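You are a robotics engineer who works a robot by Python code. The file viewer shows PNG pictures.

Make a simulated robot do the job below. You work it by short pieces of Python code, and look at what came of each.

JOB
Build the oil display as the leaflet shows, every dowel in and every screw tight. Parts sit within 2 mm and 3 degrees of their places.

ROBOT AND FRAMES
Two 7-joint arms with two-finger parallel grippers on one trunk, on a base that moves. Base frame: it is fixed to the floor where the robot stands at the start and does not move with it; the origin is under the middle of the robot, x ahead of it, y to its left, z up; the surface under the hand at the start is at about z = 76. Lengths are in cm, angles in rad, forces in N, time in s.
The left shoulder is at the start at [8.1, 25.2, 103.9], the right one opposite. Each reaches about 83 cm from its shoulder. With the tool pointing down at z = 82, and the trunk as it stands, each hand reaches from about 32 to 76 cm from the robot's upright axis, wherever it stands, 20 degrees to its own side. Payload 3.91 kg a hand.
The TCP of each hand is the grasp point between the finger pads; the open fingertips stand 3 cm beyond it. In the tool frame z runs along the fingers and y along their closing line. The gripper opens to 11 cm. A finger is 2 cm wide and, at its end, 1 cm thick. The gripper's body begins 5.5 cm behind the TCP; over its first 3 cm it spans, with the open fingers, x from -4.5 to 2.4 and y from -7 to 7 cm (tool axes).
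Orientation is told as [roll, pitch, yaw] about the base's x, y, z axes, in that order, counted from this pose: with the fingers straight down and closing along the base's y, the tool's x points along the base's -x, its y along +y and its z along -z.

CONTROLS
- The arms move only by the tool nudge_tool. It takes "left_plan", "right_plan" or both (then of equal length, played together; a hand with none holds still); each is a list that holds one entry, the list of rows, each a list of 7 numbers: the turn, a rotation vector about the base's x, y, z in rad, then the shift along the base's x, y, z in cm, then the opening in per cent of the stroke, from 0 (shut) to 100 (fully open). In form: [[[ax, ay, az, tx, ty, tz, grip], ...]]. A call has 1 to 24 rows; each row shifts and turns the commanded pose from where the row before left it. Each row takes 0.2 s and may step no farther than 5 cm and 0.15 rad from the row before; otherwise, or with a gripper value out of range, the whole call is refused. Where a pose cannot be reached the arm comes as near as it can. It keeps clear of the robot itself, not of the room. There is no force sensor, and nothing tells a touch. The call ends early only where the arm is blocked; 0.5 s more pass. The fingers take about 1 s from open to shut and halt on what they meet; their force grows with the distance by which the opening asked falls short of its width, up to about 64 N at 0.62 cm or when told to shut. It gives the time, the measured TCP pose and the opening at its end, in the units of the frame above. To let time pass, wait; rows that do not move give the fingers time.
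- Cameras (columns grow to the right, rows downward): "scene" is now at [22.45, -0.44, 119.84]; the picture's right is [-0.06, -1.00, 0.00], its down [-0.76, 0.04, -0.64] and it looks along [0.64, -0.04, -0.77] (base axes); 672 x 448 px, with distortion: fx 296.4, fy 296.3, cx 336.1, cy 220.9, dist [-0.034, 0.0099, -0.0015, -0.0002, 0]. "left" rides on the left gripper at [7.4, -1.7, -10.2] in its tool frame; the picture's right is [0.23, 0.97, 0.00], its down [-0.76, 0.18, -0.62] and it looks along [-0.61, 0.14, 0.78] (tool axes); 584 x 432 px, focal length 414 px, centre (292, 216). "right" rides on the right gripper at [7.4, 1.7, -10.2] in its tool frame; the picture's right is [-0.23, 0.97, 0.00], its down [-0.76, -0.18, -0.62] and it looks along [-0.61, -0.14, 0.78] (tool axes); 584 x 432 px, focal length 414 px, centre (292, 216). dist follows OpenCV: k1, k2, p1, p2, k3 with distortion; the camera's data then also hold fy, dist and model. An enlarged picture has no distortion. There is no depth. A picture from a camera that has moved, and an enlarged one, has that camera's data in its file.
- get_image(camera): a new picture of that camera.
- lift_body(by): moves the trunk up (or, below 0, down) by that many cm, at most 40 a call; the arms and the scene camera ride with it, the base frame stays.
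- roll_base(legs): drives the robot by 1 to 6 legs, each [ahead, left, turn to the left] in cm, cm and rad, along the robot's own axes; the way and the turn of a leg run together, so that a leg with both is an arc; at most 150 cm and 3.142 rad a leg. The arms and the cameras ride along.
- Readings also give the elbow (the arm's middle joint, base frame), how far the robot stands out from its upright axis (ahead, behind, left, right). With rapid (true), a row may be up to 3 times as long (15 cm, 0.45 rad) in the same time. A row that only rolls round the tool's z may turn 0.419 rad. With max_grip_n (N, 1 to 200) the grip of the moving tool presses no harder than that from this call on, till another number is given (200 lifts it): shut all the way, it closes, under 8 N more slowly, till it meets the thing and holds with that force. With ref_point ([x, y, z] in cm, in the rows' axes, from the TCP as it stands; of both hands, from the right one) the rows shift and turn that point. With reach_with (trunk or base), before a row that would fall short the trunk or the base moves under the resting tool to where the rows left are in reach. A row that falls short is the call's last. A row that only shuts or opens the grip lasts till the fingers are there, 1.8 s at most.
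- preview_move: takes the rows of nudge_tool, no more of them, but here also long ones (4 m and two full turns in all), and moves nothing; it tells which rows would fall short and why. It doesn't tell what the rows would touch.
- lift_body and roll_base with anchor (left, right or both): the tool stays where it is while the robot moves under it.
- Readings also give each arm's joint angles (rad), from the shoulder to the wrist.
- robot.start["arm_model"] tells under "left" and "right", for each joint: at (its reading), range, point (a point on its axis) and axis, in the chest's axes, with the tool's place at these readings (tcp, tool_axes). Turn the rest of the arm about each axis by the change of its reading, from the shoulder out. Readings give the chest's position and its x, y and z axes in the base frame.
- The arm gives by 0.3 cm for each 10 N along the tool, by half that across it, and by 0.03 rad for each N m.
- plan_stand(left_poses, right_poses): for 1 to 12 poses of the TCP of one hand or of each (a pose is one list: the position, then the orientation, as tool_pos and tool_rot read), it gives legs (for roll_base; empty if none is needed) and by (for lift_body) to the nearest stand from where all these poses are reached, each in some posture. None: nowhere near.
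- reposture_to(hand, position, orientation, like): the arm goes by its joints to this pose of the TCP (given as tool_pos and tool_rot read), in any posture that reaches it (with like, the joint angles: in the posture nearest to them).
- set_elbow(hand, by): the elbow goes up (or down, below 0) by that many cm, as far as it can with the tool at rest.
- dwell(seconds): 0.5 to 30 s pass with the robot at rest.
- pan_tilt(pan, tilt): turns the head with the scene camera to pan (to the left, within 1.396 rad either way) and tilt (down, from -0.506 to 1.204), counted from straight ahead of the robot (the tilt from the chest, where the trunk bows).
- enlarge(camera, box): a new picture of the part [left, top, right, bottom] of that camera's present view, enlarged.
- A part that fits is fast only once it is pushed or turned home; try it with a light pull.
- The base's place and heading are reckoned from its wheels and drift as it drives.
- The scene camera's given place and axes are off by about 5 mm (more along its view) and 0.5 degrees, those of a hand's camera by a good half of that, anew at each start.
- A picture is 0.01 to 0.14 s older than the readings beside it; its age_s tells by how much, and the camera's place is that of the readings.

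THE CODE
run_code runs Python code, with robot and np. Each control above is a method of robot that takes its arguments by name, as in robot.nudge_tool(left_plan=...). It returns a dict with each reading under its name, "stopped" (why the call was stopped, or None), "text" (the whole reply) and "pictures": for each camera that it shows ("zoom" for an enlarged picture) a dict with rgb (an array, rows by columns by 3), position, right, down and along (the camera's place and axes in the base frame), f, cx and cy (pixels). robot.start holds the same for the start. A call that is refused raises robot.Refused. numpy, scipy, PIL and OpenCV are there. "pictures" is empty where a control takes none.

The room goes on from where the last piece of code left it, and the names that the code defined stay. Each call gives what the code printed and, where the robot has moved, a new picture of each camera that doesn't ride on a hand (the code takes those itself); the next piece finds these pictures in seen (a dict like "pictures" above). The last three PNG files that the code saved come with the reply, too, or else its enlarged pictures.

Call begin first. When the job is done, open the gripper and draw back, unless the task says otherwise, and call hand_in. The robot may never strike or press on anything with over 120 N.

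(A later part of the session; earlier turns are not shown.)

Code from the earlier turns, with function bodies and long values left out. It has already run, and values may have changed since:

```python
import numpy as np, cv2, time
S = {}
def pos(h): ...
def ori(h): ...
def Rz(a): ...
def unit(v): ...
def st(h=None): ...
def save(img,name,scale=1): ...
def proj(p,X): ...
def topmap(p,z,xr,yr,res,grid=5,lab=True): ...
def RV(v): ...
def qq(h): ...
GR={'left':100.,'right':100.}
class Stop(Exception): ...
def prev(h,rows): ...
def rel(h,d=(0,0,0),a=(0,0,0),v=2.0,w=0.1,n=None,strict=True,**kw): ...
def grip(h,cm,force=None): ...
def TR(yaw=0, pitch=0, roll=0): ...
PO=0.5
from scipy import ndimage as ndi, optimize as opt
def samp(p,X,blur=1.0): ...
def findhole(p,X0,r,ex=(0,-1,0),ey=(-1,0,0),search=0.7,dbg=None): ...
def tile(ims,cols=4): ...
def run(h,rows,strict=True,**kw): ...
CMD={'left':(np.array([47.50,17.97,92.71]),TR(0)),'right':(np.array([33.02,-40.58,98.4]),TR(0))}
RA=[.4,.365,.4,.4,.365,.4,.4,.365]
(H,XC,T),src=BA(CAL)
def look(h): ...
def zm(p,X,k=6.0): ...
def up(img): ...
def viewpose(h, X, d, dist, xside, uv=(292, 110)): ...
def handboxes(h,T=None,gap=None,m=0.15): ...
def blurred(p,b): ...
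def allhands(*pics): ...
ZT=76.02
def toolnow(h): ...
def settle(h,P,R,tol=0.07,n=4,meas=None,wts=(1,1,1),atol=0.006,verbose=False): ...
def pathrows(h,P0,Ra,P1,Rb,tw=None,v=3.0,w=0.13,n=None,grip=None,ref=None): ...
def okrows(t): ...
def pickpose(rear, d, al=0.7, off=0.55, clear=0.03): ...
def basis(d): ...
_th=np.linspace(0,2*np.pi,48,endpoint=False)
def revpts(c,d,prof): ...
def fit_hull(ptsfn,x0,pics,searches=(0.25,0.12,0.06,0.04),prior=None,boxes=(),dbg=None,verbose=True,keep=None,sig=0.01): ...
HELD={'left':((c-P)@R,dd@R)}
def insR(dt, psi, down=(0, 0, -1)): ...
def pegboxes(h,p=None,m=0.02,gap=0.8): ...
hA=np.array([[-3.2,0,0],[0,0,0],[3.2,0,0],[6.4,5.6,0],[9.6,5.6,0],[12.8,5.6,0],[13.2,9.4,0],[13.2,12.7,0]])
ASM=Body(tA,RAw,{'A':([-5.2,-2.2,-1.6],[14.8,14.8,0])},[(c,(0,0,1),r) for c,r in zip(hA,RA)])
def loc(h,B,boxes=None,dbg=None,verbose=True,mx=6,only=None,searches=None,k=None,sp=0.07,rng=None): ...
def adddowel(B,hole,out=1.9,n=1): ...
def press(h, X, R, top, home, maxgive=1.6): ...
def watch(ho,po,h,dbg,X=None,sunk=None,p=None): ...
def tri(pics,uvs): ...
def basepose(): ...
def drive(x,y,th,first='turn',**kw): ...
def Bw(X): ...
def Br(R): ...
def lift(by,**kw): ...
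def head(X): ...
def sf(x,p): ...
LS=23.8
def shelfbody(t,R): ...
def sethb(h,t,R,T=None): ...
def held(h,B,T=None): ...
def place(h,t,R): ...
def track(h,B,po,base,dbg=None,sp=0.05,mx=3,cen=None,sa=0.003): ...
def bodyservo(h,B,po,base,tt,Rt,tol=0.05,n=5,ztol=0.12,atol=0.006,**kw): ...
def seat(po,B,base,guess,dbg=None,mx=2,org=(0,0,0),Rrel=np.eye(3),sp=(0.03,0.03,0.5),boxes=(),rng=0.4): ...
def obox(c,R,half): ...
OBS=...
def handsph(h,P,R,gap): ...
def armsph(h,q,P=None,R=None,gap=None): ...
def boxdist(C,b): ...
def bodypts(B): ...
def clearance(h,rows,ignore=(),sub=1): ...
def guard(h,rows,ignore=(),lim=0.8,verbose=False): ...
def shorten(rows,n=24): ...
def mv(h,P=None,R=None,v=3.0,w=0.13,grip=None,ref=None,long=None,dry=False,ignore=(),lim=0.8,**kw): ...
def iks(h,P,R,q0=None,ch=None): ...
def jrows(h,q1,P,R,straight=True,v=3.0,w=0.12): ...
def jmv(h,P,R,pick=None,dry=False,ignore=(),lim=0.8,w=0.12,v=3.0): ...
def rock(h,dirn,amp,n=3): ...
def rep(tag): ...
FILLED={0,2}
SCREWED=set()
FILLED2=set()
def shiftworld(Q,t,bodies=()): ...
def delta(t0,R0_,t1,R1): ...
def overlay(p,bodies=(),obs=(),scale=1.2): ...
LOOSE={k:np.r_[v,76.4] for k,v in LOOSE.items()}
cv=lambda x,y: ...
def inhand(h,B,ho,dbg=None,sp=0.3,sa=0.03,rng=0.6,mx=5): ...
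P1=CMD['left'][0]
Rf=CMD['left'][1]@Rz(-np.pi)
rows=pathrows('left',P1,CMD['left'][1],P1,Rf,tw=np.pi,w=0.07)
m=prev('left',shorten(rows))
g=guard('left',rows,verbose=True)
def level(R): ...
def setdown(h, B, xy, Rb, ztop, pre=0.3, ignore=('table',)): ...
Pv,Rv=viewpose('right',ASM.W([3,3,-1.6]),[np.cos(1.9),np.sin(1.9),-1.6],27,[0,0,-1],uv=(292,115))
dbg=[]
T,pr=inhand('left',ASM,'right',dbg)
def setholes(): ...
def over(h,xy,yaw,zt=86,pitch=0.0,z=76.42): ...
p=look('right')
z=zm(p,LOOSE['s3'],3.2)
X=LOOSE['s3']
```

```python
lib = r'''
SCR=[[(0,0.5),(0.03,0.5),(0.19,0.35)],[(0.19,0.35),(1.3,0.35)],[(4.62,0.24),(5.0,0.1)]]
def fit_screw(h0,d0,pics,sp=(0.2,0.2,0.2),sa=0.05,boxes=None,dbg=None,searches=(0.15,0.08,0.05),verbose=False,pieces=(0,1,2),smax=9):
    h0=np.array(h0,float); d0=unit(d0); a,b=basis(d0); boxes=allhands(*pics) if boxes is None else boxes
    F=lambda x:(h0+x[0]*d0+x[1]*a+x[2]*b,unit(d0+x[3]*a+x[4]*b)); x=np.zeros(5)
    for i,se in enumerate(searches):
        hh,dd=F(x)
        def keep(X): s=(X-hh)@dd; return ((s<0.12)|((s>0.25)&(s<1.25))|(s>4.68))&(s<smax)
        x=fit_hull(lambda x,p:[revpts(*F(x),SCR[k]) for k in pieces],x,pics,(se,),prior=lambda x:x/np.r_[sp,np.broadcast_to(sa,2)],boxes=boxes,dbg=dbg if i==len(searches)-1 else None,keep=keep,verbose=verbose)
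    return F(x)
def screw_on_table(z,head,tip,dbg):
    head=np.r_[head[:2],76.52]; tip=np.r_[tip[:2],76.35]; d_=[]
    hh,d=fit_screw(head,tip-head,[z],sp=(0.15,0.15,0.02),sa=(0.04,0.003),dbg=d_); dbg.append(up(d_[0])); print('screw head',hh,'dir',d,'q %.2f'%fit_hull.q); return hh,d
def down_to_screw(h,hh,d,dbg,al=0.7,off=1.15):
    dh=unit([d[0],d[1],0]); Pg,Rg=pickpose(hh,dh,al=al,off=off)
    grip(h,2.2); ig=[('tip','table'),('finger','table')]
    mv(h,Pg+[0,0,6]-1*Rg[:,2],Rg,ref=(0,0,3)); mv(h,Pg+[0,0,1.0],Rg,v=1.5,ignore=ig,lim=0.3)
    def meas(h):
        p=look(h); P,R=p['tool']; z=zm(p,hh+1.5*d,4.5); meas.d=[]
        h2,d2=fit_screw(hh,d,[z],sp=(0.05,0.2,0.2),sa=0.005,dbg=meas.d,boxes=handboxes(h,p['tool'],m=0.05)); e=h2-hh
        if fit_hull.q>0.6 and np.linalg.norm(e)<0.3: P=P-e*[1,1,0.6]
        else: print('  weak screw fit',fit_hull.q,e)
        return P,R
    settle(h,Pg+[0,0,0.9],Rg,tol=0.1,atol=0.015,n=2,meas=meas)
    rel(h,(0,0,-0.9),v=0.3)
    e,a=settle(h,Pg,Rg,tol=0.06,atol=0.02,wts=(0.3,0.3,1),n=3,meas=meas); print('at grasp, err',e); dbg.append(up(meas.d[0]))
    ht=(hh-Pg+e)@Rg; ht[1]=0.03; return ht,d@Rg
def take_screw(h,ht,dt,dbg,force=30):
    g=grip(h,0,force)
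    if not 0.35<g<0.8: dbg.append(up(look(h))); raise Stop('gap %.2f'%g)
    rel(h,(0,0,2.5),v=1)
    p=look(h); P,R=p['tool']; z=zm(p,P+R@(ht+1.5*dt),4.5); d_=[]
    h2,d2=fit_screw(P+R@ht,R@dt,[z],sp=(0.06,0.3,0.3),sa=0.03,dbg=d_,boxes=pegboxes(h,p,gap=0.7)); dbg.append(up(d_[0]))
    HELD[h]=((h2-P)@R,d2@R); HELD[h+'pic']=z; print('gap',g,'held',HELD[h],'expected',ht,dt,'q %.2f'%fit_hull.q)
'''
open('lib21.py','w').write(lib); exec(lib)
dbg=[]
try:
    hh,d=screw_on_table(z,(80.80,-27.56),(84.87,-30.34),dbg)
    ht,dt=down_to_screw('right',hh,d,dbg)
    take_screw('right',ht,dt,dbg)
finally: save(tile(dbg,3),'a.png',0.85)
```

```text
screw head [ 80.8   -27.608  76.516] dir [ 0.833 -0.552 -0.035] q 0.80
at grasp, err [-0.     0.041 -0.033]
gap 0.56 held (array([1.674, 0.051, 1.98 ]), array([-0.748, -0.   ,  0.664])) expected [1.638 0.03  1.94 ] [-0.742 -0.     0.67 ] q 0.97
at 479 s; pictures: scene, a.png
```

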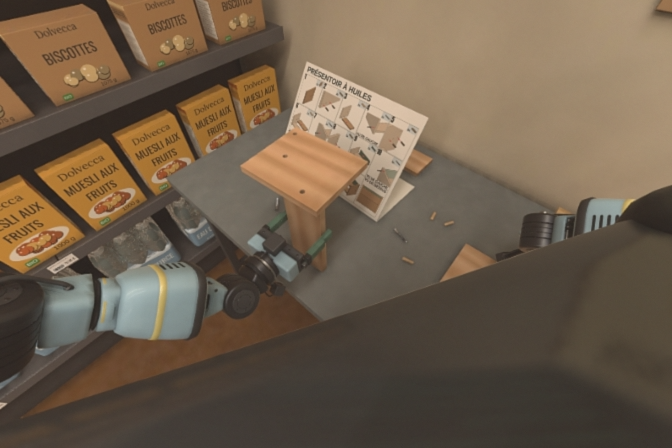

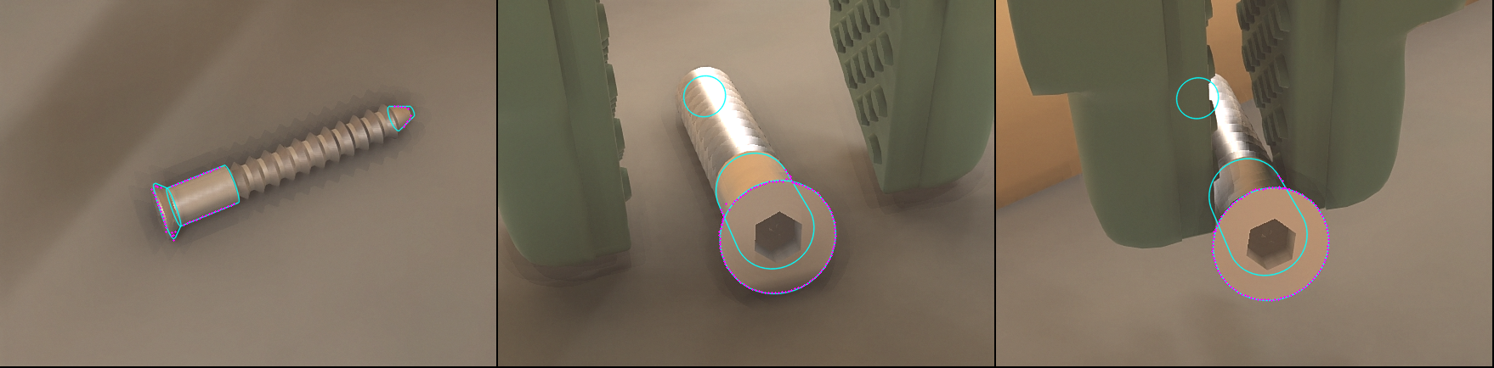

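```python
lib = r'''
SCR=[[(0,0.5),(0.03,0.5),(0.19,0.35)],[(0.19,0.35),(1.3,0.35)],[(4.62,0.24),(5.0,0.1)],[(0.19,0.35),(4.55,0.345)]]
def fit_screw(h0,d0,pics,sp=(0.2,0.2,0.2),sa=0.05,boxes=None,dbg=None,searches=(0.15,0.08,0.05),verbose=False,pieces=None,smax=9):
    h0=np.array(h0,float); d0=unit(d0); a,b=basis(d0); boxes=allhands(*pics) if boxes is None else boxes
    F=lambda x:(h0+x[0]*d0+x[1]*a+x[2]*b,unit(d0+x[3]*a+x[4]*b)); x=np.zeros(5)
    along=abs(unit(h0-pics[0]['position'])@d0)>0.75
    if pieces is None: pieces=(0,3) if along else (0,1,2)
    for i,se in enumerate(searches):
        hh,dd=F(x)
        def keep(X):
            s=(X-hh)@dd
            if 3 in pieces: return ((s<0.12)|(s>0.7))&(s<smax)
            return ((s<0.12)|((s>0.25)&(s<1.25))|(s>4.68))&(s<smax)
        x=fit_hull(lambda x,p:[revpts(*F(x),SCR[k]) for k in pieces],x,pics,(se,),prior=lambda x:x/np.r_[sp,np.broadcast_to(sa,2)],boxes=boxes,dbg=dbg if i==len(searches)-1 else None,keep=keep,verbose=verbose)
    return F(x)
'''
open('lib22.py','w').write(lib); exec(lib)
z=HELD['rightpic']; P,R=z['tool']; ht,dt=HELD['right']; dbg=[]
h2,d2=fit_screw(P+R@ht,R@dt,[z],sp=(0.06,0.3,0.3),sa=0.02,dbg=dbg,boxes=pegboxes('right',z,gap=0.7)); HELD['right']=((h2-P)@R,d2@R); print(HELD['right'],fit_hull.q)
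ht,dt=HELD['right']; tip=ht+5*dt; X=ASM.W([0,0,-1.6]); Ri=insR(dt,1.9)
rel('right',(0,0,8)); mv('right',[72,-18,104])
jmv('right',np.array([56,2,108])-Ri@tip,Ri)
mv('right',X+[0,0,4]-Ri@tip,Ri); mv('right',X+[0,0,1.2]-Ri@tip,Ri,v=1.5); st('right')
p=loc('right',ASM,dbg=dbg); P,R=p['tool']; print('tip err',P+R@tip-X)
ps=loc('scene',ASM,boxes=[],mx=3); z=zm(ps,P+R@(ht+3*dt),6); d_=[]
h2,d2=fit_screw(P+R@ht,R@dt,[z],sp=(0.1,0.1,0.1),sa=0.01,dbg=d_,boxes=pegboxes('right',p,gap=0.7)); print('scene',h2+5*d2-X,d2,fit_hull.q)
save(tile(dbg[:2]+d_+[p],2),'a.png',1.1)
```

```text
(array([1.672, 0.051, 1.984]), array([-0.749, -0.009,  0.663])) 0.9657534246575342
jmv right [ 1.34  1.57 -1.13  2.32 -1.39  0.76 -0.23] -> [ 1.26  1.57 -1.04  2.32 -1.38  0.77 -0.23]
right [47.4, 16.53, 107.98] [0.006, 0.849, -1.226] gap 0.56 q [1.29, 0.876, -1.161, 2.107, -2.025, 0.935, 0.291] elb [66.16, -24.24, 115.62]
fitbody segs 1 holes 0 med 0.0019 inl 1.00 x [ 0.    -0.     0.001  0.017  0.    -0.005] sd [0.04  0.07  0.068]
tip err [-0.122 -0.179  1.367]
fitbody segs 26 holes 5 med 0.0066 inl 0.93 x [ 0.008  0.009 -0.005  0.288 -0.158 -0.103] sd [0.011 0.012 0.019]
scene [-0.045 -0.151  1.448] [-0.006  0.001 -1.   ] 0.7777777777777778
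at 495 s; pictures: scene, a.png
```

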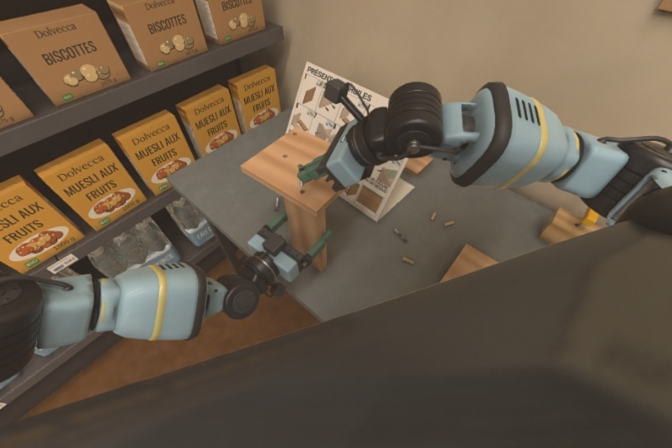

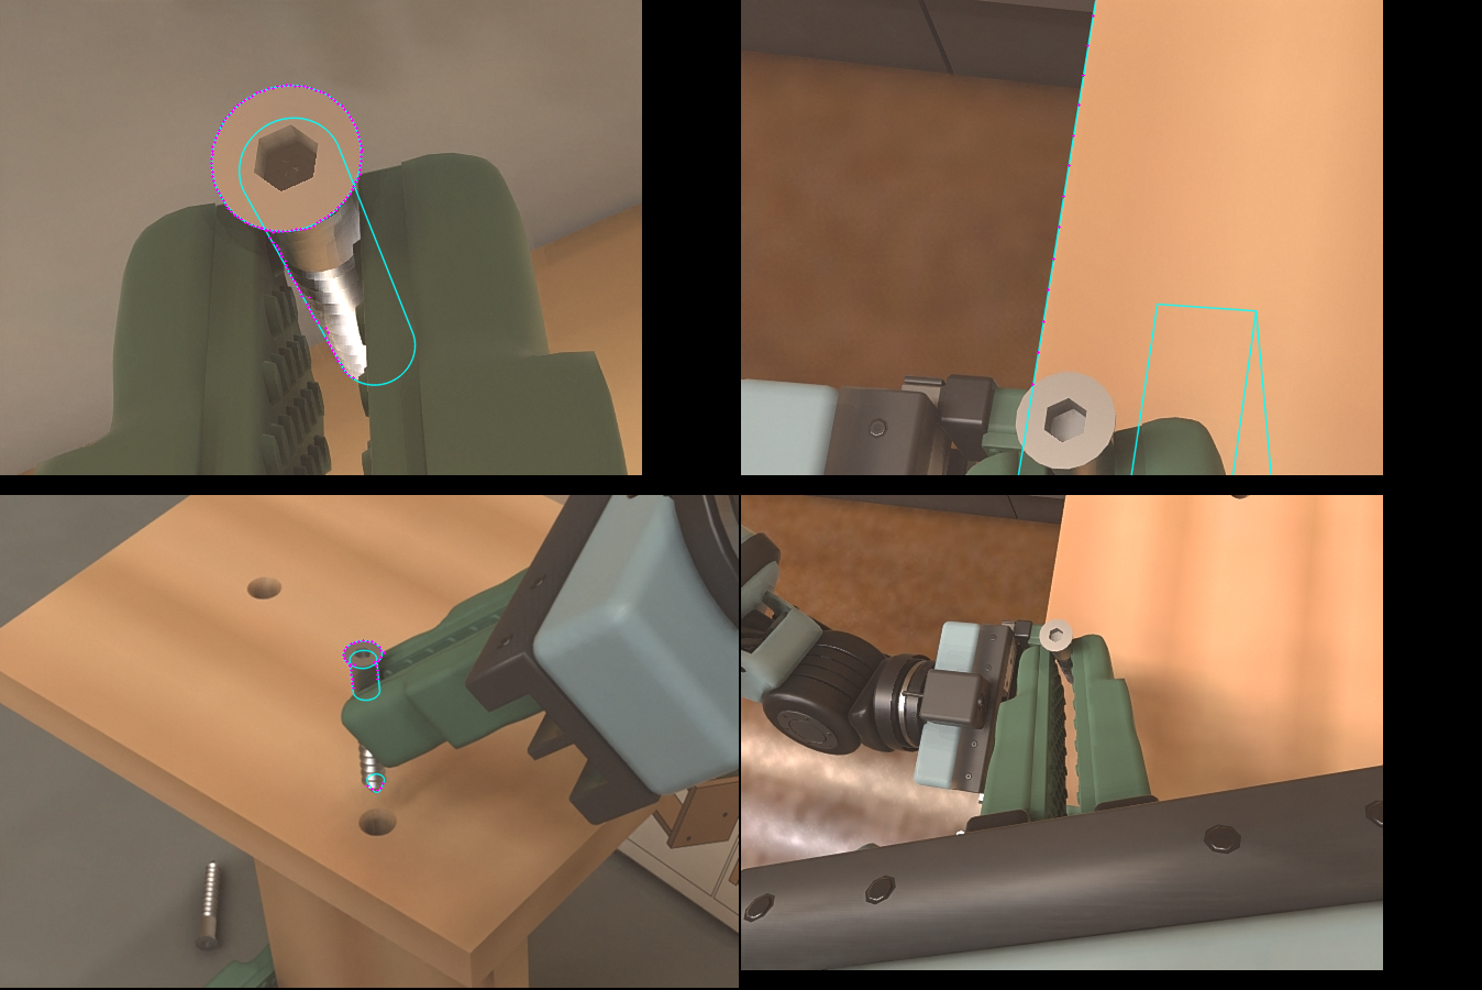

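```python
def tiperr(h,L=5):
    P,R=toolnow(h); ct,dt=HELD[h]; return P+R@(ct+L*dt)-X
for k in range(3):
    e=tiperr('right')+[0.04,0.015,0.04]; print(e)
    if k and np.hypot(*e[:2])<0.06: break
    rel('right',np.array([0,0,0.3])-e,v=0.6)
off=toolnow('right')[0]-CMD['right'][0]; ims=[]
for k,s in enumerate((0.9,0.6,0.4,0.25,0.2)):
    rel('right',(0,0,-s),v=0.2); g=toolnow('right')[0]-CMD['right'][0]-off; print('tip',tiperr('right'),'give',g)
    if k in (0,4) or g[2]>0.25: ims.append(zm(ps,X+[0,0,2],6))
    if g[2]>0.25: break
save(tile(ims,2),'a.png')
```

```text
[-0.063 -0.163  1.402]
[-0.003  0.004  0.447]
tip [-0.033  0.096 -0.734] give [ 0.018  0.11  -0.241]
tip [ 0.035  0.094 -1.188] give [ 0.08   0.1   -0.097]
tip [-0.023  0.027 -1.632] give [ 0.022  0.034 -0.141]
tip [-0.039  0.046 -1.853] give [ 0.008  0.052 -0.113]
tip [-0.055  0.14  -2.03 ] give [-0.007  0.152 -0.087]
at 500 s; pictures: scene, a.png
```

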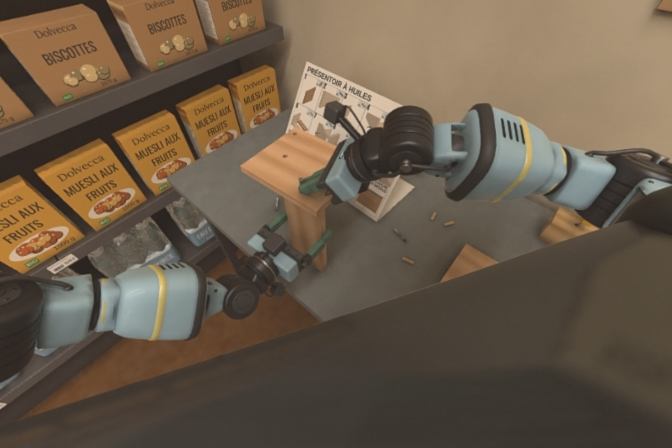

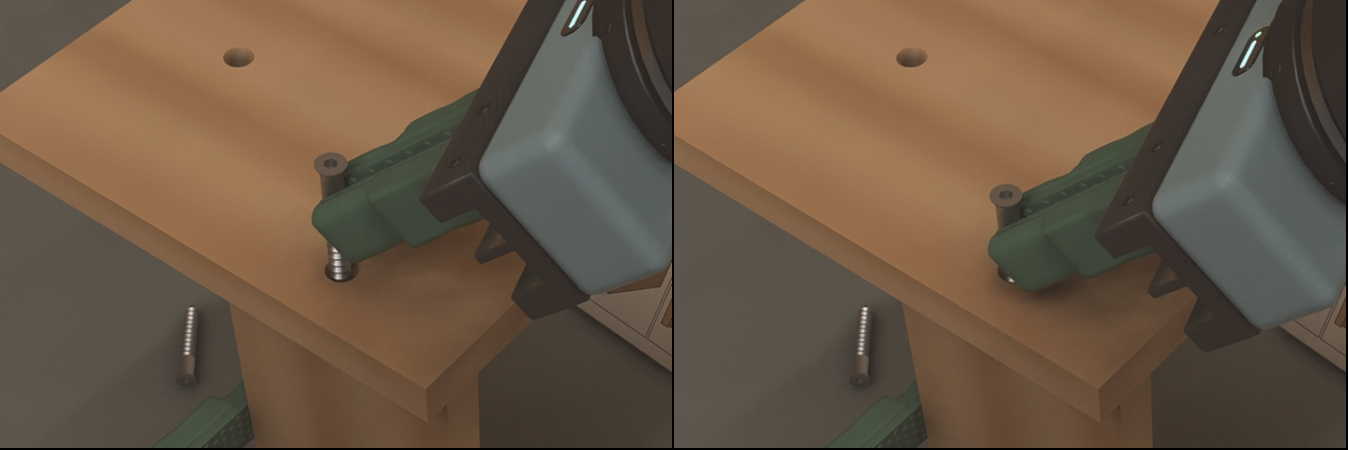

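```python
grip('right',2.5); rel('right',-4*CMD['right'][1][:,2]+[0,0,2]); grip('right',11)
jmv('right',*viewpose('right',X+[0,0,2.5],[np.cos(1.7),np.sin(1.7),-1.2],22,[0,0,-1],uv=(292,115)),pick=lambda q:q[5]<0 and q[4]>0)
dbg=[]; T,pr=inhand('left',ASM,'right'); X=ASM.W([0,0,-1.6])
z=zm(pr,X+[0,0,1.6],4.5)
best=None
for g in (2.6,2.8,3.0,3.2):
    d_=[]; h2,d2=fit_screw(X+[0,0,g],[0,0,-1],[z],sp=(0.3,0.05,0.05),sa=0.02,dbg=d_,pieces=(0,1),smax=1.3); print(h2-X,d2,fit_hull.q)
    if best is None or fit_hull.q>best[0]: best=(fit_hull.q,d_[0])
save(up(best[1]),'a.png',1.5)
```

```text
jmv right [ 1.59  0.64 -1.19  1.86  1.5  -1.59  0.47] -> [ 1.34  0.5  -0.82  1.86  1.3  -1.89  0.42]
fitbody segs 8 holes 3 med 0.0012 inl 1.00 x [-0.002  0.006  0.005 -0.148  0.025  0.021] sd [0.005 0.008 0.01 ]
  slip [-0.094  0.054  0.013] [-0.002  0.006  0.005] tilt [-0.007 -0.   ]
[0.11  0.014 2.435] [-0.001  0.    -1.   ] 0.58
[0.118 0.021 2.822] [-0.     0.005 -1.   ] 0.6417910447761194
[0.152 0.048 3.182] [-0.02 -0.02 -1.  ] 0.8089887640449438
[0.152 0.041 3.189] [-0.02  -0.019 -1.   ] 0.8314606741573034
at 512 s; pictures: scene, a.png
```

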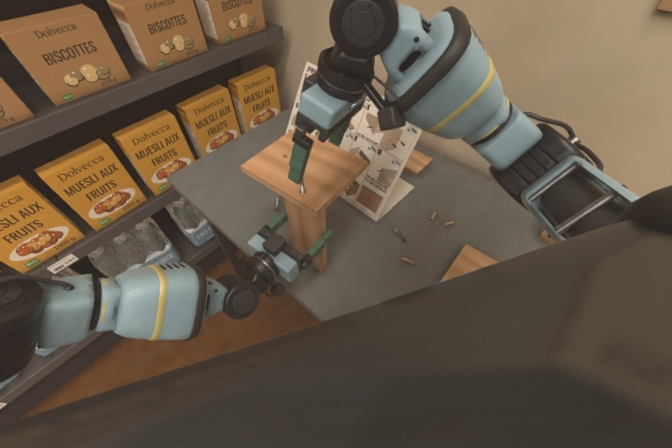

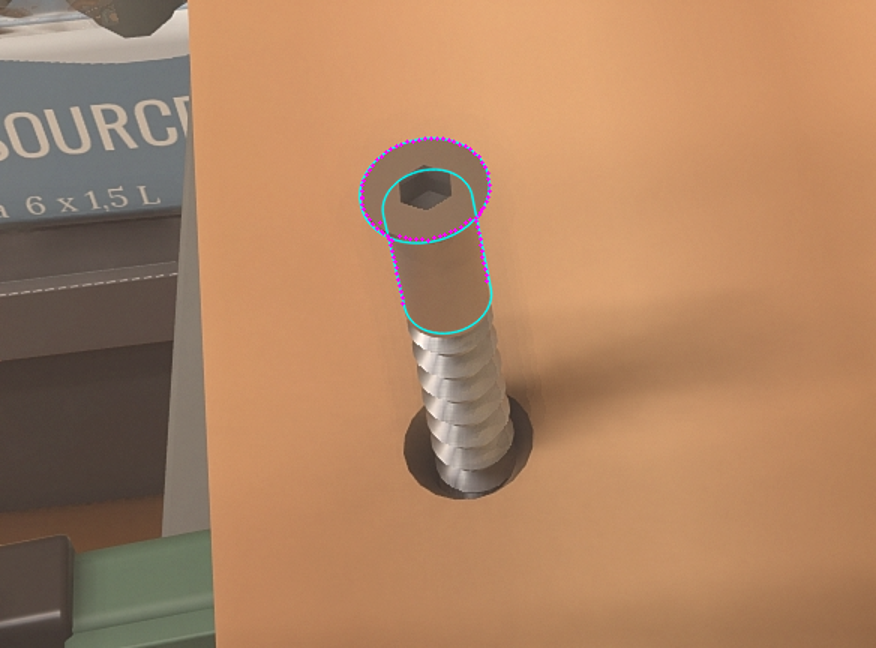

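```python
def spin(h,ang,axis_pt,feed=0.0,w=0.14,strict=True,**kw):
    # turn by ang about the vertical through axis_pt (command coordinates); negative = clockwise from above
    P,R=CMD[h]; n=max(1,int(np.ceil(abs(ang)/w))); rows=[]; Pp=P; c=np.array(axis_pt,float)
    for k in range(1,n+1):
        Pn=c+Rz(ang*k/n)@(P-c)+[0,0,-feed*k/n]; rows.append([0,0,ang/n,*(Pn-Pp),GR[h]]); Pp=Pn
    return run(h,rows,strict=strict,**kw)
def rollz(h,ang):
    # quick roll about the tool's own z
    n=int(np.ceil(abs(ang)/0.4)); a=ori(h)[:,2]*(-ang/n) if ori(h)[2,2]<0 else None
    try: return run(h,[[*(CMD[h][1][:,2]*(-ang/n)),0,0,0,GR[h]]]*n)
    except robot.Refused as e: return spin(h,ang,CMD[h][0])
grip('right',2.4)
Hd=X+[0.06,0.02,3.15]
mv('right',Hd+[0,0,5],TR(1.7,0)); q7=qq('right')[6]; print(q7)
YAW0=1.7+q7+2.6
print(prev('right',shorten([[0,0,(YAW0-1.7)/24,0,0,0,20]]*24)))
rollz('right',YAW0-1.7); st('right')
print(prev('right',[[0,0,-5.24/24,0,0,0,20]]*24))
Pg=Hd+[0,0,3.05-1.0]; Rg=TR(YAW0,0)
print(settle('right',Pg+[0,0,2],Rg,tol=0.06,atol=0.008,n=3))
rel('right',(0,0,-2),v=0.6); print(settle('right',Pg,Rg,tol=0.06,atol=0.008,n=3))
save(tile([up(zm(look('right'),Hd,4)),zm(look('scene'),Hd,6)],2),'a.png')
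```

```text
0.424
every row is in reach
right [46.75, 18.68, 110.0] [-0.003, -0.001, -1.555] gap 2.37 q [1.676, 0.407, -1.351, 1.555, 1.504, -1.759, -2.594] elb [60.43, -8.46, 123.33]
every row is in reach
(array([-0.019, -0.037,  0.022]), array([0.005, 0.001, 0.007]))
(array([-0.019,  0.047, -0.022]), array([-0.001, -0.002, -0.002]))
at 524 s; pictures: scene, a.png
```

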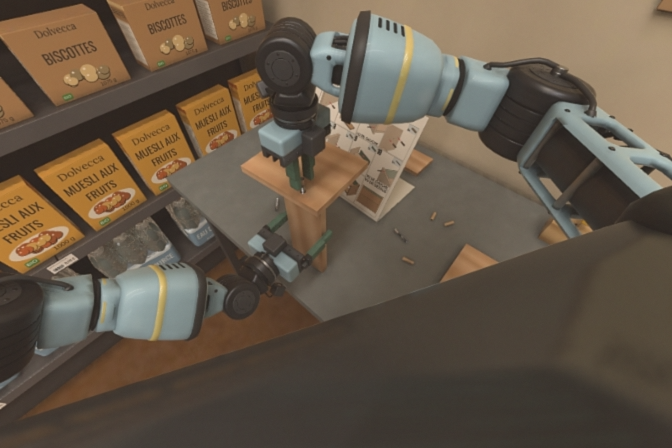

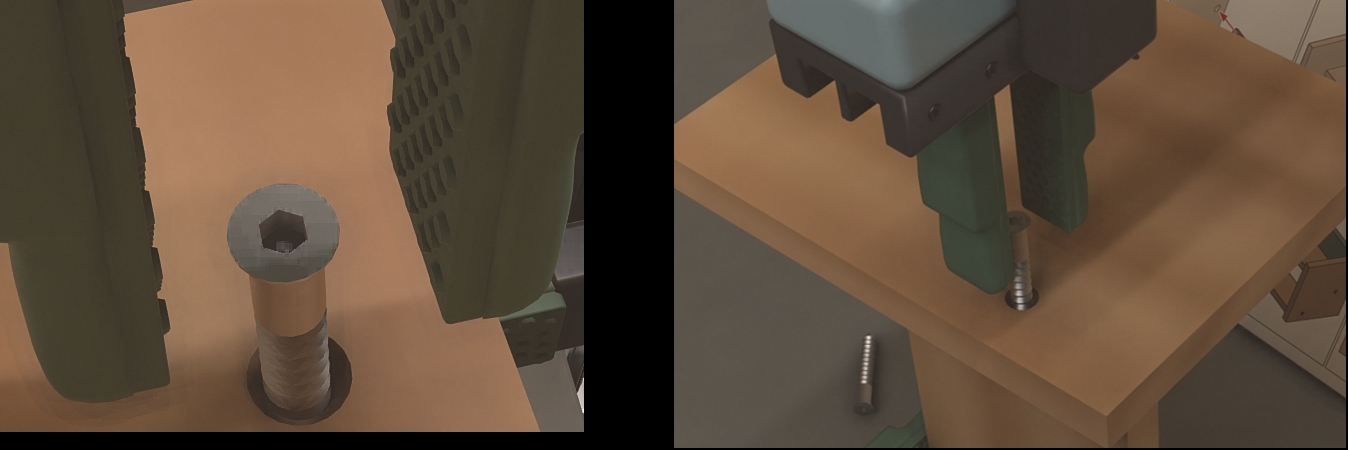

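```python
lib = r'''
def spin(h,ang,axis_pt,feed=0.0,w=0.14,strict=True,**kw):
    P,R=CMD[h]; n=max(1,int(np.ceil(abs(ang)/w))); rows=[]; Pp=P; c=np.array(axis_pt,float)
    for k in range(1,n+1):
        Pn=c+Rz(ang*k/n)@(P-c)+[0,0,-feed*k/n]; rows.append([0,0,ang/n,*(Pn-Pp),GR[h]]); Pp=Pn
    return run(h,rows,strict=strict,**kw)
def hexangle(z,C,af=0.41):
    # angle (mod 60 deg) of the normals of the socket's flats, and the socket's middle
    th=np.radians(np.arange(0,60,1.0)); best=(-1,0,None); s=np.linspace(-0.085,0.085,7)
    sh=[(dx,dy) for dx in (-0.02,-0.01,0,0.01,0.02) for dy in (-0.02,-0.01,0,0.01,0.02)]
    a=(th[:,None]+np.arange(6)*np.pi/3); N=np.stack([np.cos(a),np.sin(a),0*a],-1); Tg=np.stack([-np.sin(a),np.cos(a),0*a],-1)
    for dx,dy in sh:
        B=C+[dx,dy,0]+N[:,:,None,:]*af/2+Tg[:,:,None,:]*s[None,None,:,None]
        g=np.linalg.norm(samp(z,B+N[:,:,None,:]*0.012,1.0)-samp(z,B-N[:,:,None,:]*0.012,1.0),axis=-1)
        sc=np.sqrt(g).mean((1,2)); k=sc.argmax()
        if sc[k]>best[0]: best=(sc[k],th[k],np.array([dx,dy]),sc[k]/np.median(sc))
    return best[1],best[2],best[3]
def headgauge(p,X,g,dbg=None,rng=0.35,k=5,boxes=None,sxy=0.03):
    # X: the hole's middle on the outer face; g: guess of the head's height over it
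    z=zm(p,X+[0,0,g*0.7],k); bx=allhands(p) if boxes is None else boxes; best=None; th=_th; U=np.c_[np.cos(th),np.sin(th),0*th]
    v=unit(X+[0,0,g]-p['position']); side=unit(np.cross(v,[0,0,1]))
    for gg in np.arange(g-rng,g+rng+1e-6,0.02):
        for s in np.arange(-0.16,0.161,0.02):
            C=X+[0,0,gg]+s*side; sc=np.sqrt(np.linalg.norm(samp(z,C+U*0.515)-samp(z,C+U*0.485),axis=1)).mean()
            if best is None or sc>best[0]: best=(sc,C)
    d_=[]; C0=best[1]
    x=fit_hull(lambda x,p:[revpts(C0+x,[0,0,-1],[(0,0.5)])],np.zeros(3),[z],(0.04,0.025),prior=lambda x:(C0+x-X-[0,0,g])/[sxy,sxy,0.5],boxes=bx,dbg=d_,verbose=False)
    C=C0+x; a,sh,q=hexangle(z,C); im=d_[0]
    hx=C+np.c_[np.cos(a+np.pi/6+np.arange(6)*np.pi/3),np.sin(a+np.pi/6+np.arange(6)*np.pi/3),np.zeros(6)]*0.237
    cv2.polylines(im,[np.round((proj(z,hx)-PO)*16).astype(np.int32)],True,(0,255,0),1,cv2.LINE_AA,4)
    if dbg is not None: dbg.append(up(im) if p['cam']!='scene' else im)
    print('   head',C-X,'hex %.0f deg'%np.degrees(a),'q %.2f %.2f'%(fit_hull.q,q)); return C,a
'''
open('lib23.py','w').write(lib); exec(lib)
SCREWED.add(1); setholes()
dbg=[]
p=look('right'); C,a=headgauge(p,X,3.15,dbg,sxy=0.1)
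print('gap',grip('right',0,50)); off=toolnow('right')[0]-CMD['right'][0]
rel('right',(0,0,-0.25))
ax=CMD['right'][0].copy()
for k in range(2):
    spin('right',-2.62,ax,feed=0.13); P=toolnow('right')[0]; print('give',P-CMD['right'][0]-off,'z',P[2],'q7',qq('right')[6],S['right_finger_gap'],'left',pos('left'))
grip('right',2.4); p=look('right'); C,a=headgauge(p,X,3.0,dbg,sxy=0.1)
save(tile(dbg,2),'a.png',1.2)
```

```text
head [0.157 0.103 3.051] hex 0 deg q 1.00 1.27
gap 0.84
give [ 0.006 -0.101  0.238] z 106.56715364159538 q7 0.007 0.85 left [45.18 19.   90.82]
give [ 0.118 -0.17   0.137] z 106.3362890350437 q7 2.627 0.83 left [45.21 19.01 90.83]
   head [0.037 0.    2.992] hex 43 deg q 1.00 1.21
at 534 s; pictures: scene, a.png
```

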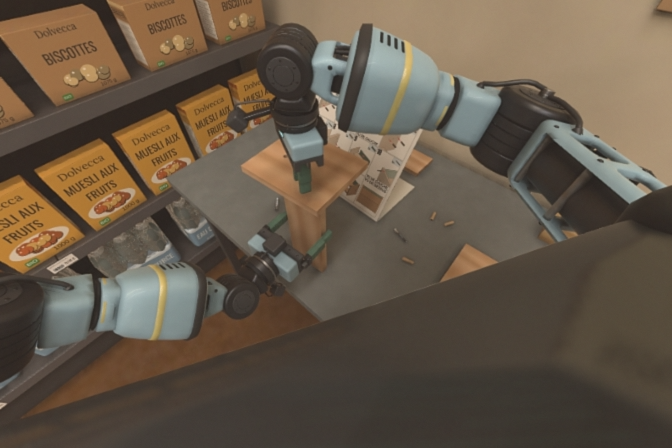

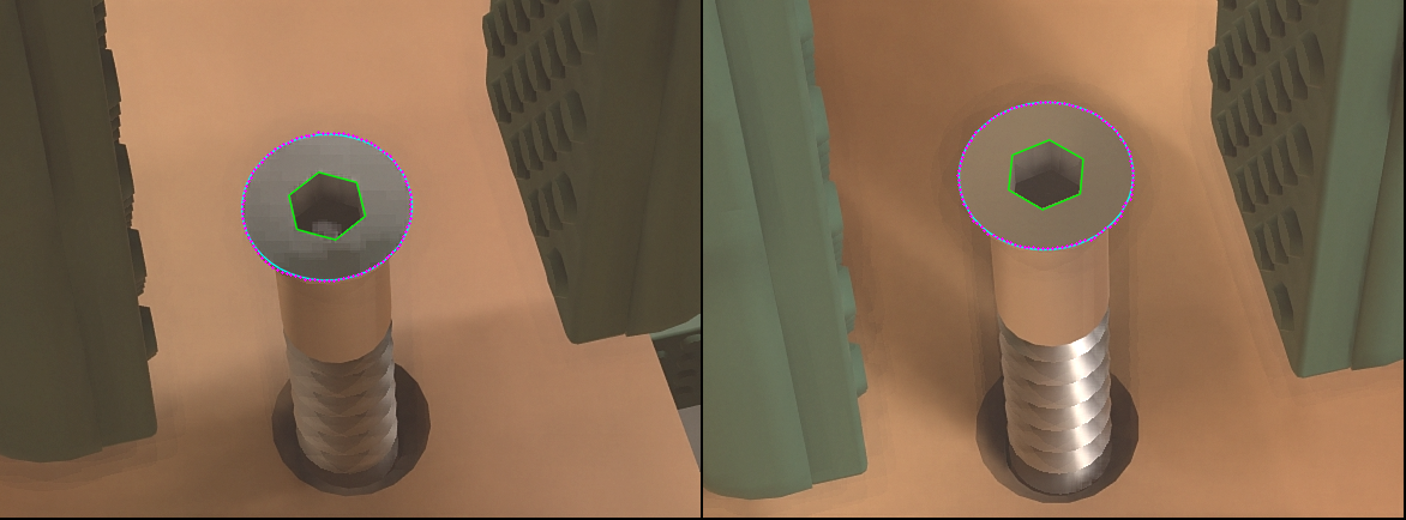

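```python
lib = r'''
def sinkpos(p,X,g,boxes=None,dbg=None):
    # the countersink's rim, with the standing screw masked out
    z=zm(p,X+[0,0,0.3],5); bx=(allhands(p) if boxes is None else boxes)+([(X,np.eye(3),np.array([-.36,-.36,0.02]),np.array([.36,.36,g])),(X,np.eye(3),np.array([-.5,-.5,max(0.02,g-0.2)]),np.array([.5,.5,g]))] if g>0.3 else [])
    x=fit_hull(lambda x,p:[revpts(X+np.r_[x,0],[0,0,-1],[(0,0.54)])],np.zeros(2),[z],(0.2,0.1,0.04),prior=lambda x:x/0.15,boxes=bx,dbg=dbg,verbose=False)
    return X+np.r_[x,0],fit_hull.q
def gauge(h,X,g,dbg=None,rng=0.35):
    p=look(h); X2,q=sinkpos(p,X,g)
    if q<0.6: print('   weak rim fit',q); X2=X
    C,a=headgauge(p,X2,g,dbg,rng=rng,sxy=0.015); return p,X2,C,a
def fingerstroke(h,X,g,dbg,depth=1.0,force=55,ang=5.24):
    q7=qq(h)[6]; rollz(h,q7+2.62)
    R=CMD[h][1]
    for k in range(4):
        p,X2,C,a=gauge(h,X,g,dbg if k==0 else None); P,Rm=p['tool']; g=C[2]-X[2]
        dep=min(depth,g-0.45); e=C+[0,0,3.05-dep]-P; tl=np.cross(Rm[:,2],[0,0,-1])
        if np.hypot(*e[:2])<0.07 and abs(e[2])<0.15 or k==3: break
        rel(h,e*0.8,tl if np.linalg.norm(tl)>0.008 else (0,0,0),v=0.6)
    gp=grip(h,0,force); off=toolnow(h)[0]-CMD[h][0]; rel(h,(0,0,-0.15))
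    spin(h,-ang,CMD[h][0].copy(),feed=0.3*ang/6.28); gv=toolnow(h)[0]-CMD[h][0]-off
    print('stroke from %.2f: gap'%g,gp,'give',gv); rel(h,(0,0,max(0,gv[2]-0.05))); grip(h,2.4); return g
'''
open('lib24.py','w').write(lib); exec(lib)
dbg=[]; g=2.95
for k in range(3):
    g=fingerstroke('right',X,g,dbg)-0.2
gauge('right',X,g,dbg)
save(tile(dbg,2),'a.png')
```

```text
head [ 0.014 -0.004  3.132] hex 45 deg q 1.00 1.21
   head [ 0.01  -0.005  3.113] hex 43 deg q 1.00 1.20
stroke from 3.11: gap 0.82 give [-0.031  0.076  0.131]
   head [ 0.009 -0.002  3.134] hex 41 deg q 1.00 1.25
   head [ 0.012 -0.005  3.121] hex 43 deg q 1.00 1.22
   head [ 0.012 -0.005  3.124] hex 43 deg q 1.00 1.22
stroke from 3.12: gap 0.86 give [-0.031 -0.031 -0.079]
   weak rim fit 0.5483870967741935
   head [ 0.009 -0.001  3.046] hex 39 deg q 0.69 1.08
   head [ 0.013 -0.005  3.117] hex 40 deg q 1.00 1.22
   head [ 0.015 -0.005  3.133] hex 43 deg q 1.00 1.22
   head [ 0.013 -0.004  3.128] hex 41 deg q 1.00 1.25
stroke from 3.13: gap 0.82 give [ 0.071 -0.118  0.033]
   head [ 0.003 -0.004  3.133] hex 42 deg q 0.99 1.22
at 583 s; pictures: scene, a.png
```

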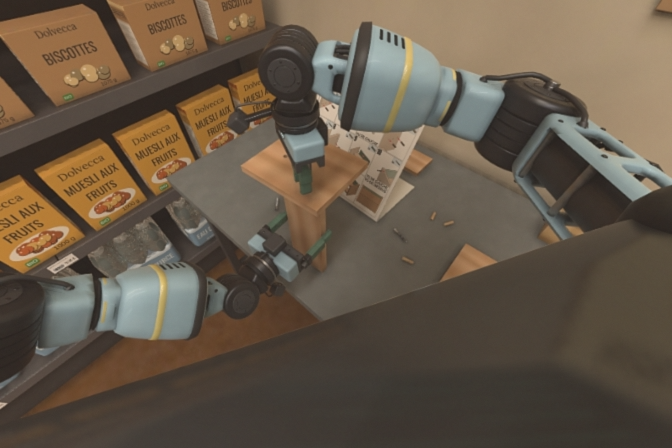

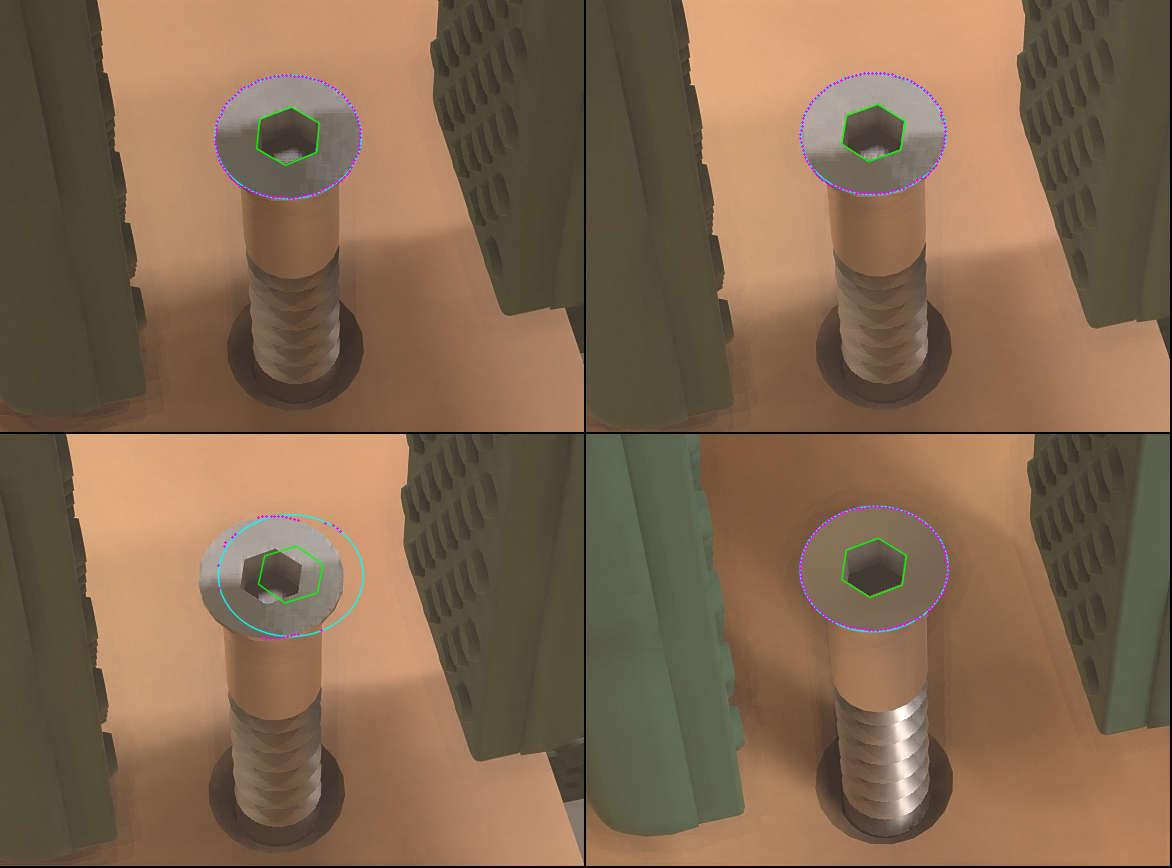

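```python
lib = r'''
_g=np.array([[np.cos(a)*np.cos(b),np.sin(a)*np.cos(b),np.sin(b)] for a in np.linspace(0,np.pi/2,4) for b in np.linspace(0,np.pi/2,4)])
def rbox(t,R,L,W,H,r):
    # handle frame: origin at the middle of the top, y along the handle, z down the shaft
    X=[np.array([sx,sy,sz])*(np.array([W/2-r,L/2-r,H/2-r])+r*_g) for sx in(-1,1) for sy in(-1,1) for sz in(-1,1)]
    return t+(np.concatenate(X)+[0,0,H/2])@R.T
def cyl(t,R,prof): return revpts(t,R[:,2],prof)
'''
open('lib25.py','w').write(lib); exec(lib)
rel('right',(0,0,6)); rollz('right',qq('right')[6]-0.3); grip('right',11)
mv('right',[70,-10,112],TR(1.0,0.2)); mv('right',[80,-26,100],TR(0.7,0.3))
tp2=[]
for az,el,dist in ((0.0,-0.6,25),(0.9,-0.9,25),(1.5,-1.3,24)):
    P,R=viewpose('right',[93.7,-30.8,87],[np.cos(az),np.sin(az),el],dist,[0,0,-1],uv=(292,110))
    try: mv('right',P,R); p=look('right'); tp2.append(zm(p,[93.7,-30.8,86.8],2.6))
    except Stop as e: print(e)
save(tile([up(z) for z in tp2],2),'a.png',1.2); st('right')
```

```text
too near: [(-2.0, 'tip', 'red', 6), (-0.1, 'finger', 'red', 4)]
too near: [(-1.0, 'tip', 'red', 5)] | right hand would fall short: row 8, 9, 10, 11, 12 (row 8: joint 5, 7 at its end (1 is at the shoulder); short by 0.1 cm and 0.105 rad; another posture of the arm reaches the last pose; with reach_with the robot looks for a place from which the rows are in reac
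right [84.49, -31.5, 95.46] [0.092, -0.616, 0.004] gap 10.97 q [1.485, 1.922, -1.845, 1.915, 0.771, -0.737, 1.428] elb [56.6, -54.01, 126.51]
at 593 s; pictures: scene, a.png
```

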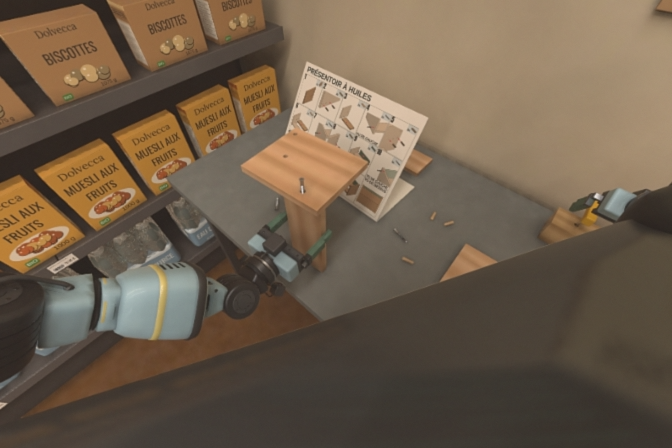

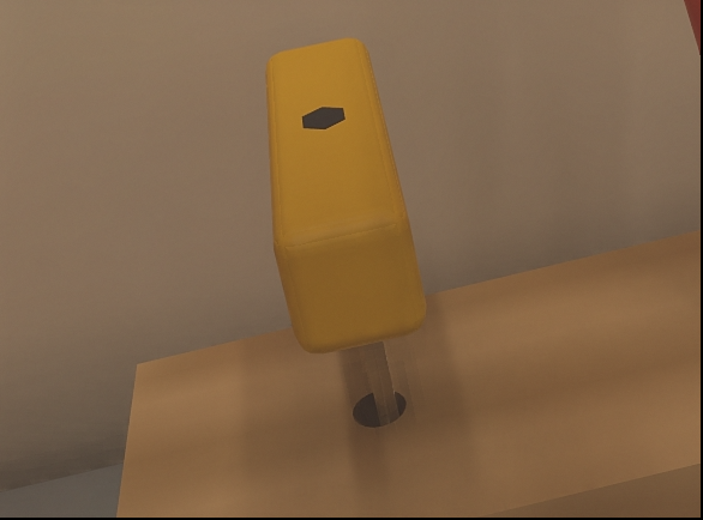

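```python
mv('right',[84,-30,103],TR(0.3,0.3))
for az,el,dist in ((0.9,-1.0,31),(1.4,-1.5,28)):
    P,R=viewpose('right',[93.7,-30.8,87],[np.cos(az),np.sin(az),el],dist,[0,0,-1],uv=(292,110))
    try: mv('right',P,R); p=look('right'); tp2.append(zm(p,[93.7,-30.8,86.8],2.8))
    except Stop as e: print(e)
def ymask(z):
    f=blurred(z,1.0); m=((f[...,2]<0.33*f[...,0])&(f[...,1]>0.55*f[...,0])&(f[...,0]>50)); return m
def mark(z):
    m=ymask(z); fill=ndi.binary_fill_holes(m)&~m; lab,n=ndi.label(fill); k=np.argmax(ndi.sum(fill,lab,range(1,n+1)))+1; yy,xx=np.nonzero(lab==k); return np.array([xx.mean(),yy.mean()])+0.5
M,e=tri(tp2,[mark(z) for z in tp2]); print(M,e)
Rk0=TR(1.42,0); Rk0=RV([0.06,-0.05,0])@Rk0
NECK=[(2.1,0.62),(4.2,0.40)]
def F(x): return M+x[:3],RV(x[3:6])@Rk0
def pts(x,p):
    t,R=F(x); return [rbox(t,R,x[6],x[7],x[8],x[9]),cyl(t,R,[(4.6,0.215),(6.2,0.215)])]
dbg=[]
def keep(X): s=(X-M)@Rk0[:,2]; return (s<3)|((s>4.75)&(s<6.05))
x=fit_hull(pts,[0,0,0,0,0,0,7.6,1.8,2.2,0.2],tp2,(0.5,0.3,0.15,0.08,0.05),prior=lambda x:(x-[0,0,0,0,0,0,7.6,1.8,2.2,0.2])/[.02,.02,.02,.1,.1,.2,1,.3,.3,.05],boxes=[],dbg=dbg,keep=keep); print(x)
KT,KR=F(x); KD=x[6:]; print(KT,KR)
save(tile([up(z) for z in dbg],3),'a.png',0.85); st('right')
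```

```text
[ 93.789 -30.943  89.691] [np.float64(0.2), np.float64(0.6), np.float64(0.6)]
hullfit pts [170, 21, 197, 16, 226, 12] med 0.0057 inl 0.93
[ 0.003 -0.006 -0.016 -0.036  0.021  0.105  7.57   2.172  2.368  0.366]
[ 93.792 -30.949  89.675] [[-0.046 -0.999  0.024]
 [-0.999  0.046  0.028]
 [-0.029 -0.023 -0.999]]
right [93.08, -37.21, 101.0] [0.096, -0.175, 1.407] gap 10.97 q [1.574, 1.562, -1.63, 0.799, 1.932, -1.431, -1.222] elb [64.25, -44.73, 124.16]
at 597 s; pictures: scene, a.png
```

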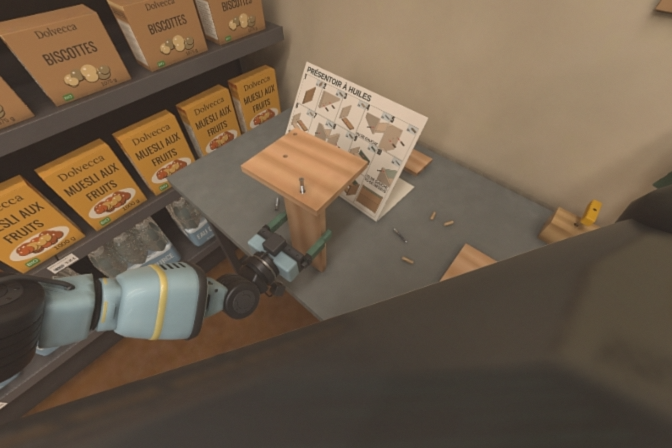

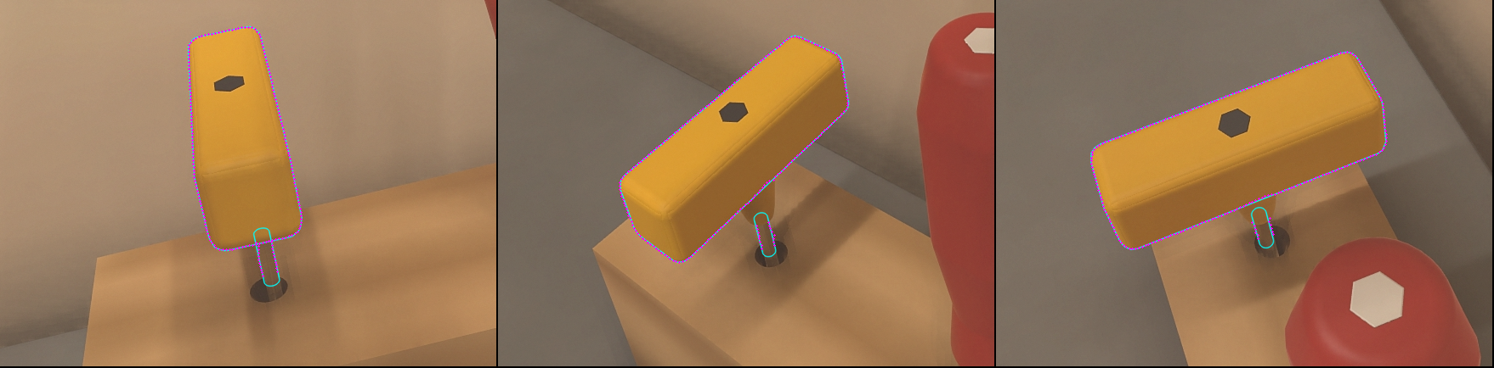

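```python
KEY0=(KT.copy(),KR.copy()); KD=np.array([7.57,2.17,2.37,0.366])
HOLE0=KT+KR[:,2]*(KT[2]-83.13)
print(tri(tp2[:1]+tp2[2:],[findhole(z,[93.95,-30.6,83.13],0.5,search=0.6)['uv'] for z in (tp2[0],tp2[2])]) if all(findhole(z,[93.95,-30.6,83.13],0.5,search=0.6) for z in (tp2[0],tp2[2])) else None, HOLE0)
Pk=KT+KR[:,2]*0.4; ig=['yellow']
mv('right',Pk-KR[:,2]*7,KR); mv('right',Pk-KR[:,2]*4,KR,v=1.5,ignore=ig); print(settle('right',Pk-KR[:,2]*4,KR,tol=0.08,atol=0.008,n=3))
mv('right',CMD['right'][0]+KR[:,2]*4,v=1,ignore=ig)
def meask(h):
    p=look(h); P,R=p['tool']; z=zm(p,KT+KR[:,2]*1.5,1.5); meask.d=[]
    x=fit_hull(lambda x,p:[rbox(KT+x[:3],RV(x[3:])@KR,*KD)],np.zeros(6),[z],(0.2,0.1,0.05),prior=lambda x:x/[.06,.06,.06,.002,.002,.002],boxes=handboxes(h,p['tool']),dbg=meask.d,verbose=False)
    print('  key seen off by',x,fit_hull.q); return P-x[:3],R
print(settle('right',Pk,KR,tol=0.06,atol=0.007,n=4,meas=meask,wts=(0.5,1,0.3)))
print('gap',grip('right',0,64)); meask('right'); save(tile([up(meask.d[0]),up(look('right'))],2),'a.png',1.2); st('right')
```

```text
(array([ 94.142, -30.638,  83.087]), [np.float64(0.0), np.float64(0.0)]) [ 93.95  -30.769  83.134]
(array([0.021, 0.016, 0.022]), array([-0.006,  0.002,  0.007]))
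  key seen off by [-0.049  0.022 -0.027  0.    -0.    -0.   ] 0.9659574468085106
  key seen off by [ 0.022 -0.015 -0.014  0.    -0.    -0.   ] 0.9741379310344828
(array([-0.057,  0.002, -0.114]), array([-0.003,  0.001,  0.003]))
gap 7.52
  key seen off by [ 0.04   0.091 -0.057  0.     0.001 -0.001] 0.950920245398773
right [93.79, -30.85, 89.37] [-0.023, -0.032, 1.523] gap 7.52 q [1.368, 1.346, -1.773, 0.78, 1.96, -1.087, -1.175] elb [66.1, -38.77, 120.73]
at 604 s; pictures: scene, a.png
```

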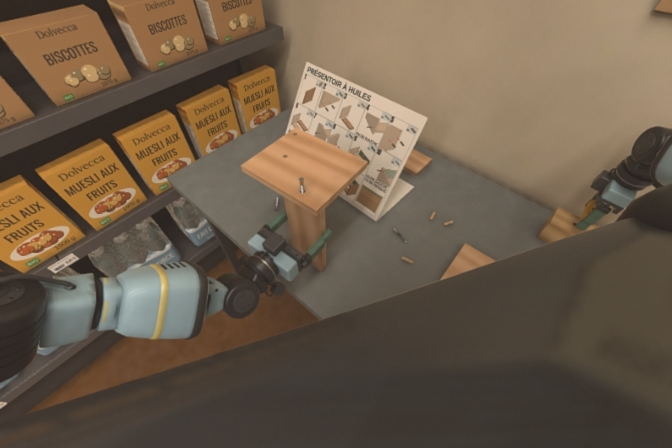

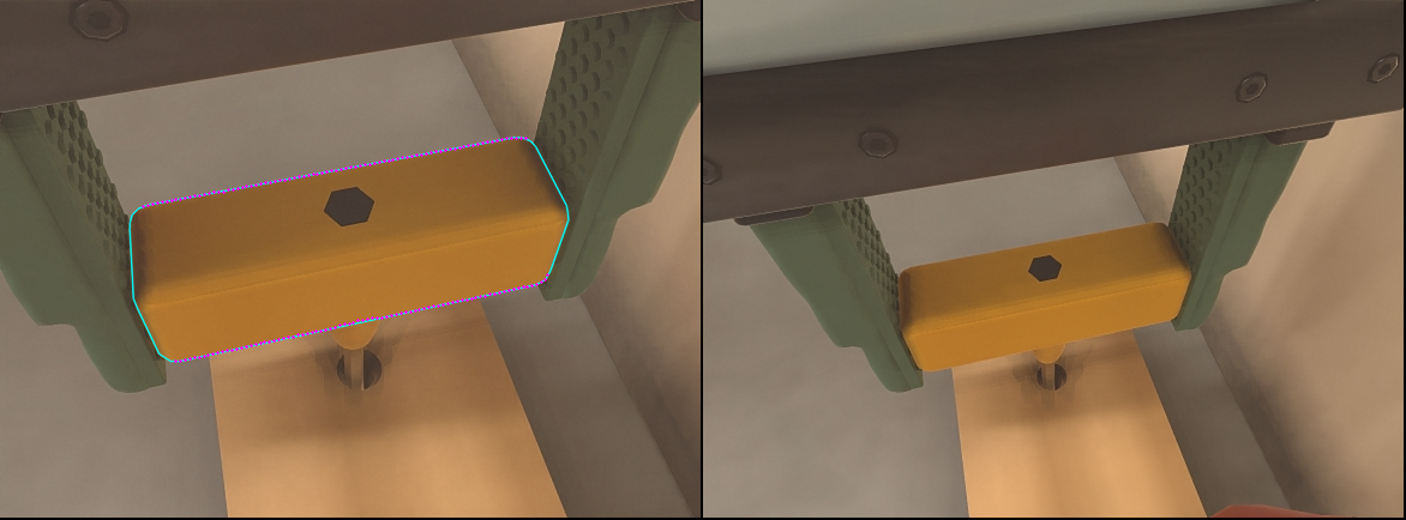

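```python
HOLE0=np.array([94.142,-30.638,83.1]); PK0=toolnow('right')
rel('right',-KR[:,2]*9,v=1); p=look('right'); save(up(zm(p,p['tool'][0]+p['tool'][1]@[0,0,8],3)),'a.png',1.3)
YEL=OBS.pop('yellow')
mv('right',[76,-18,108],TR(1.2,0)); mv('right',[56,6,117],TR(1.2,0)); st('right')
p=look('right'); P,R=p['tool']; ps=look('scene')
save(tile([up(zm(p,P+R@[0,0,9],6)),zm(ps,P+R@[0,0,6],4)],2),'b.png',1.2)
```

```text
right [56.18, 5.89, 116.66] [-0.001, 0.0, 1.204] gap 7.52 q [1.915, 0.867, -1.45, 1.878, 1.745, -1.772, 0.829] elb [66.54, -22.12, 129.1]
at 611 s; pictures: scene, a.png, b.png
```

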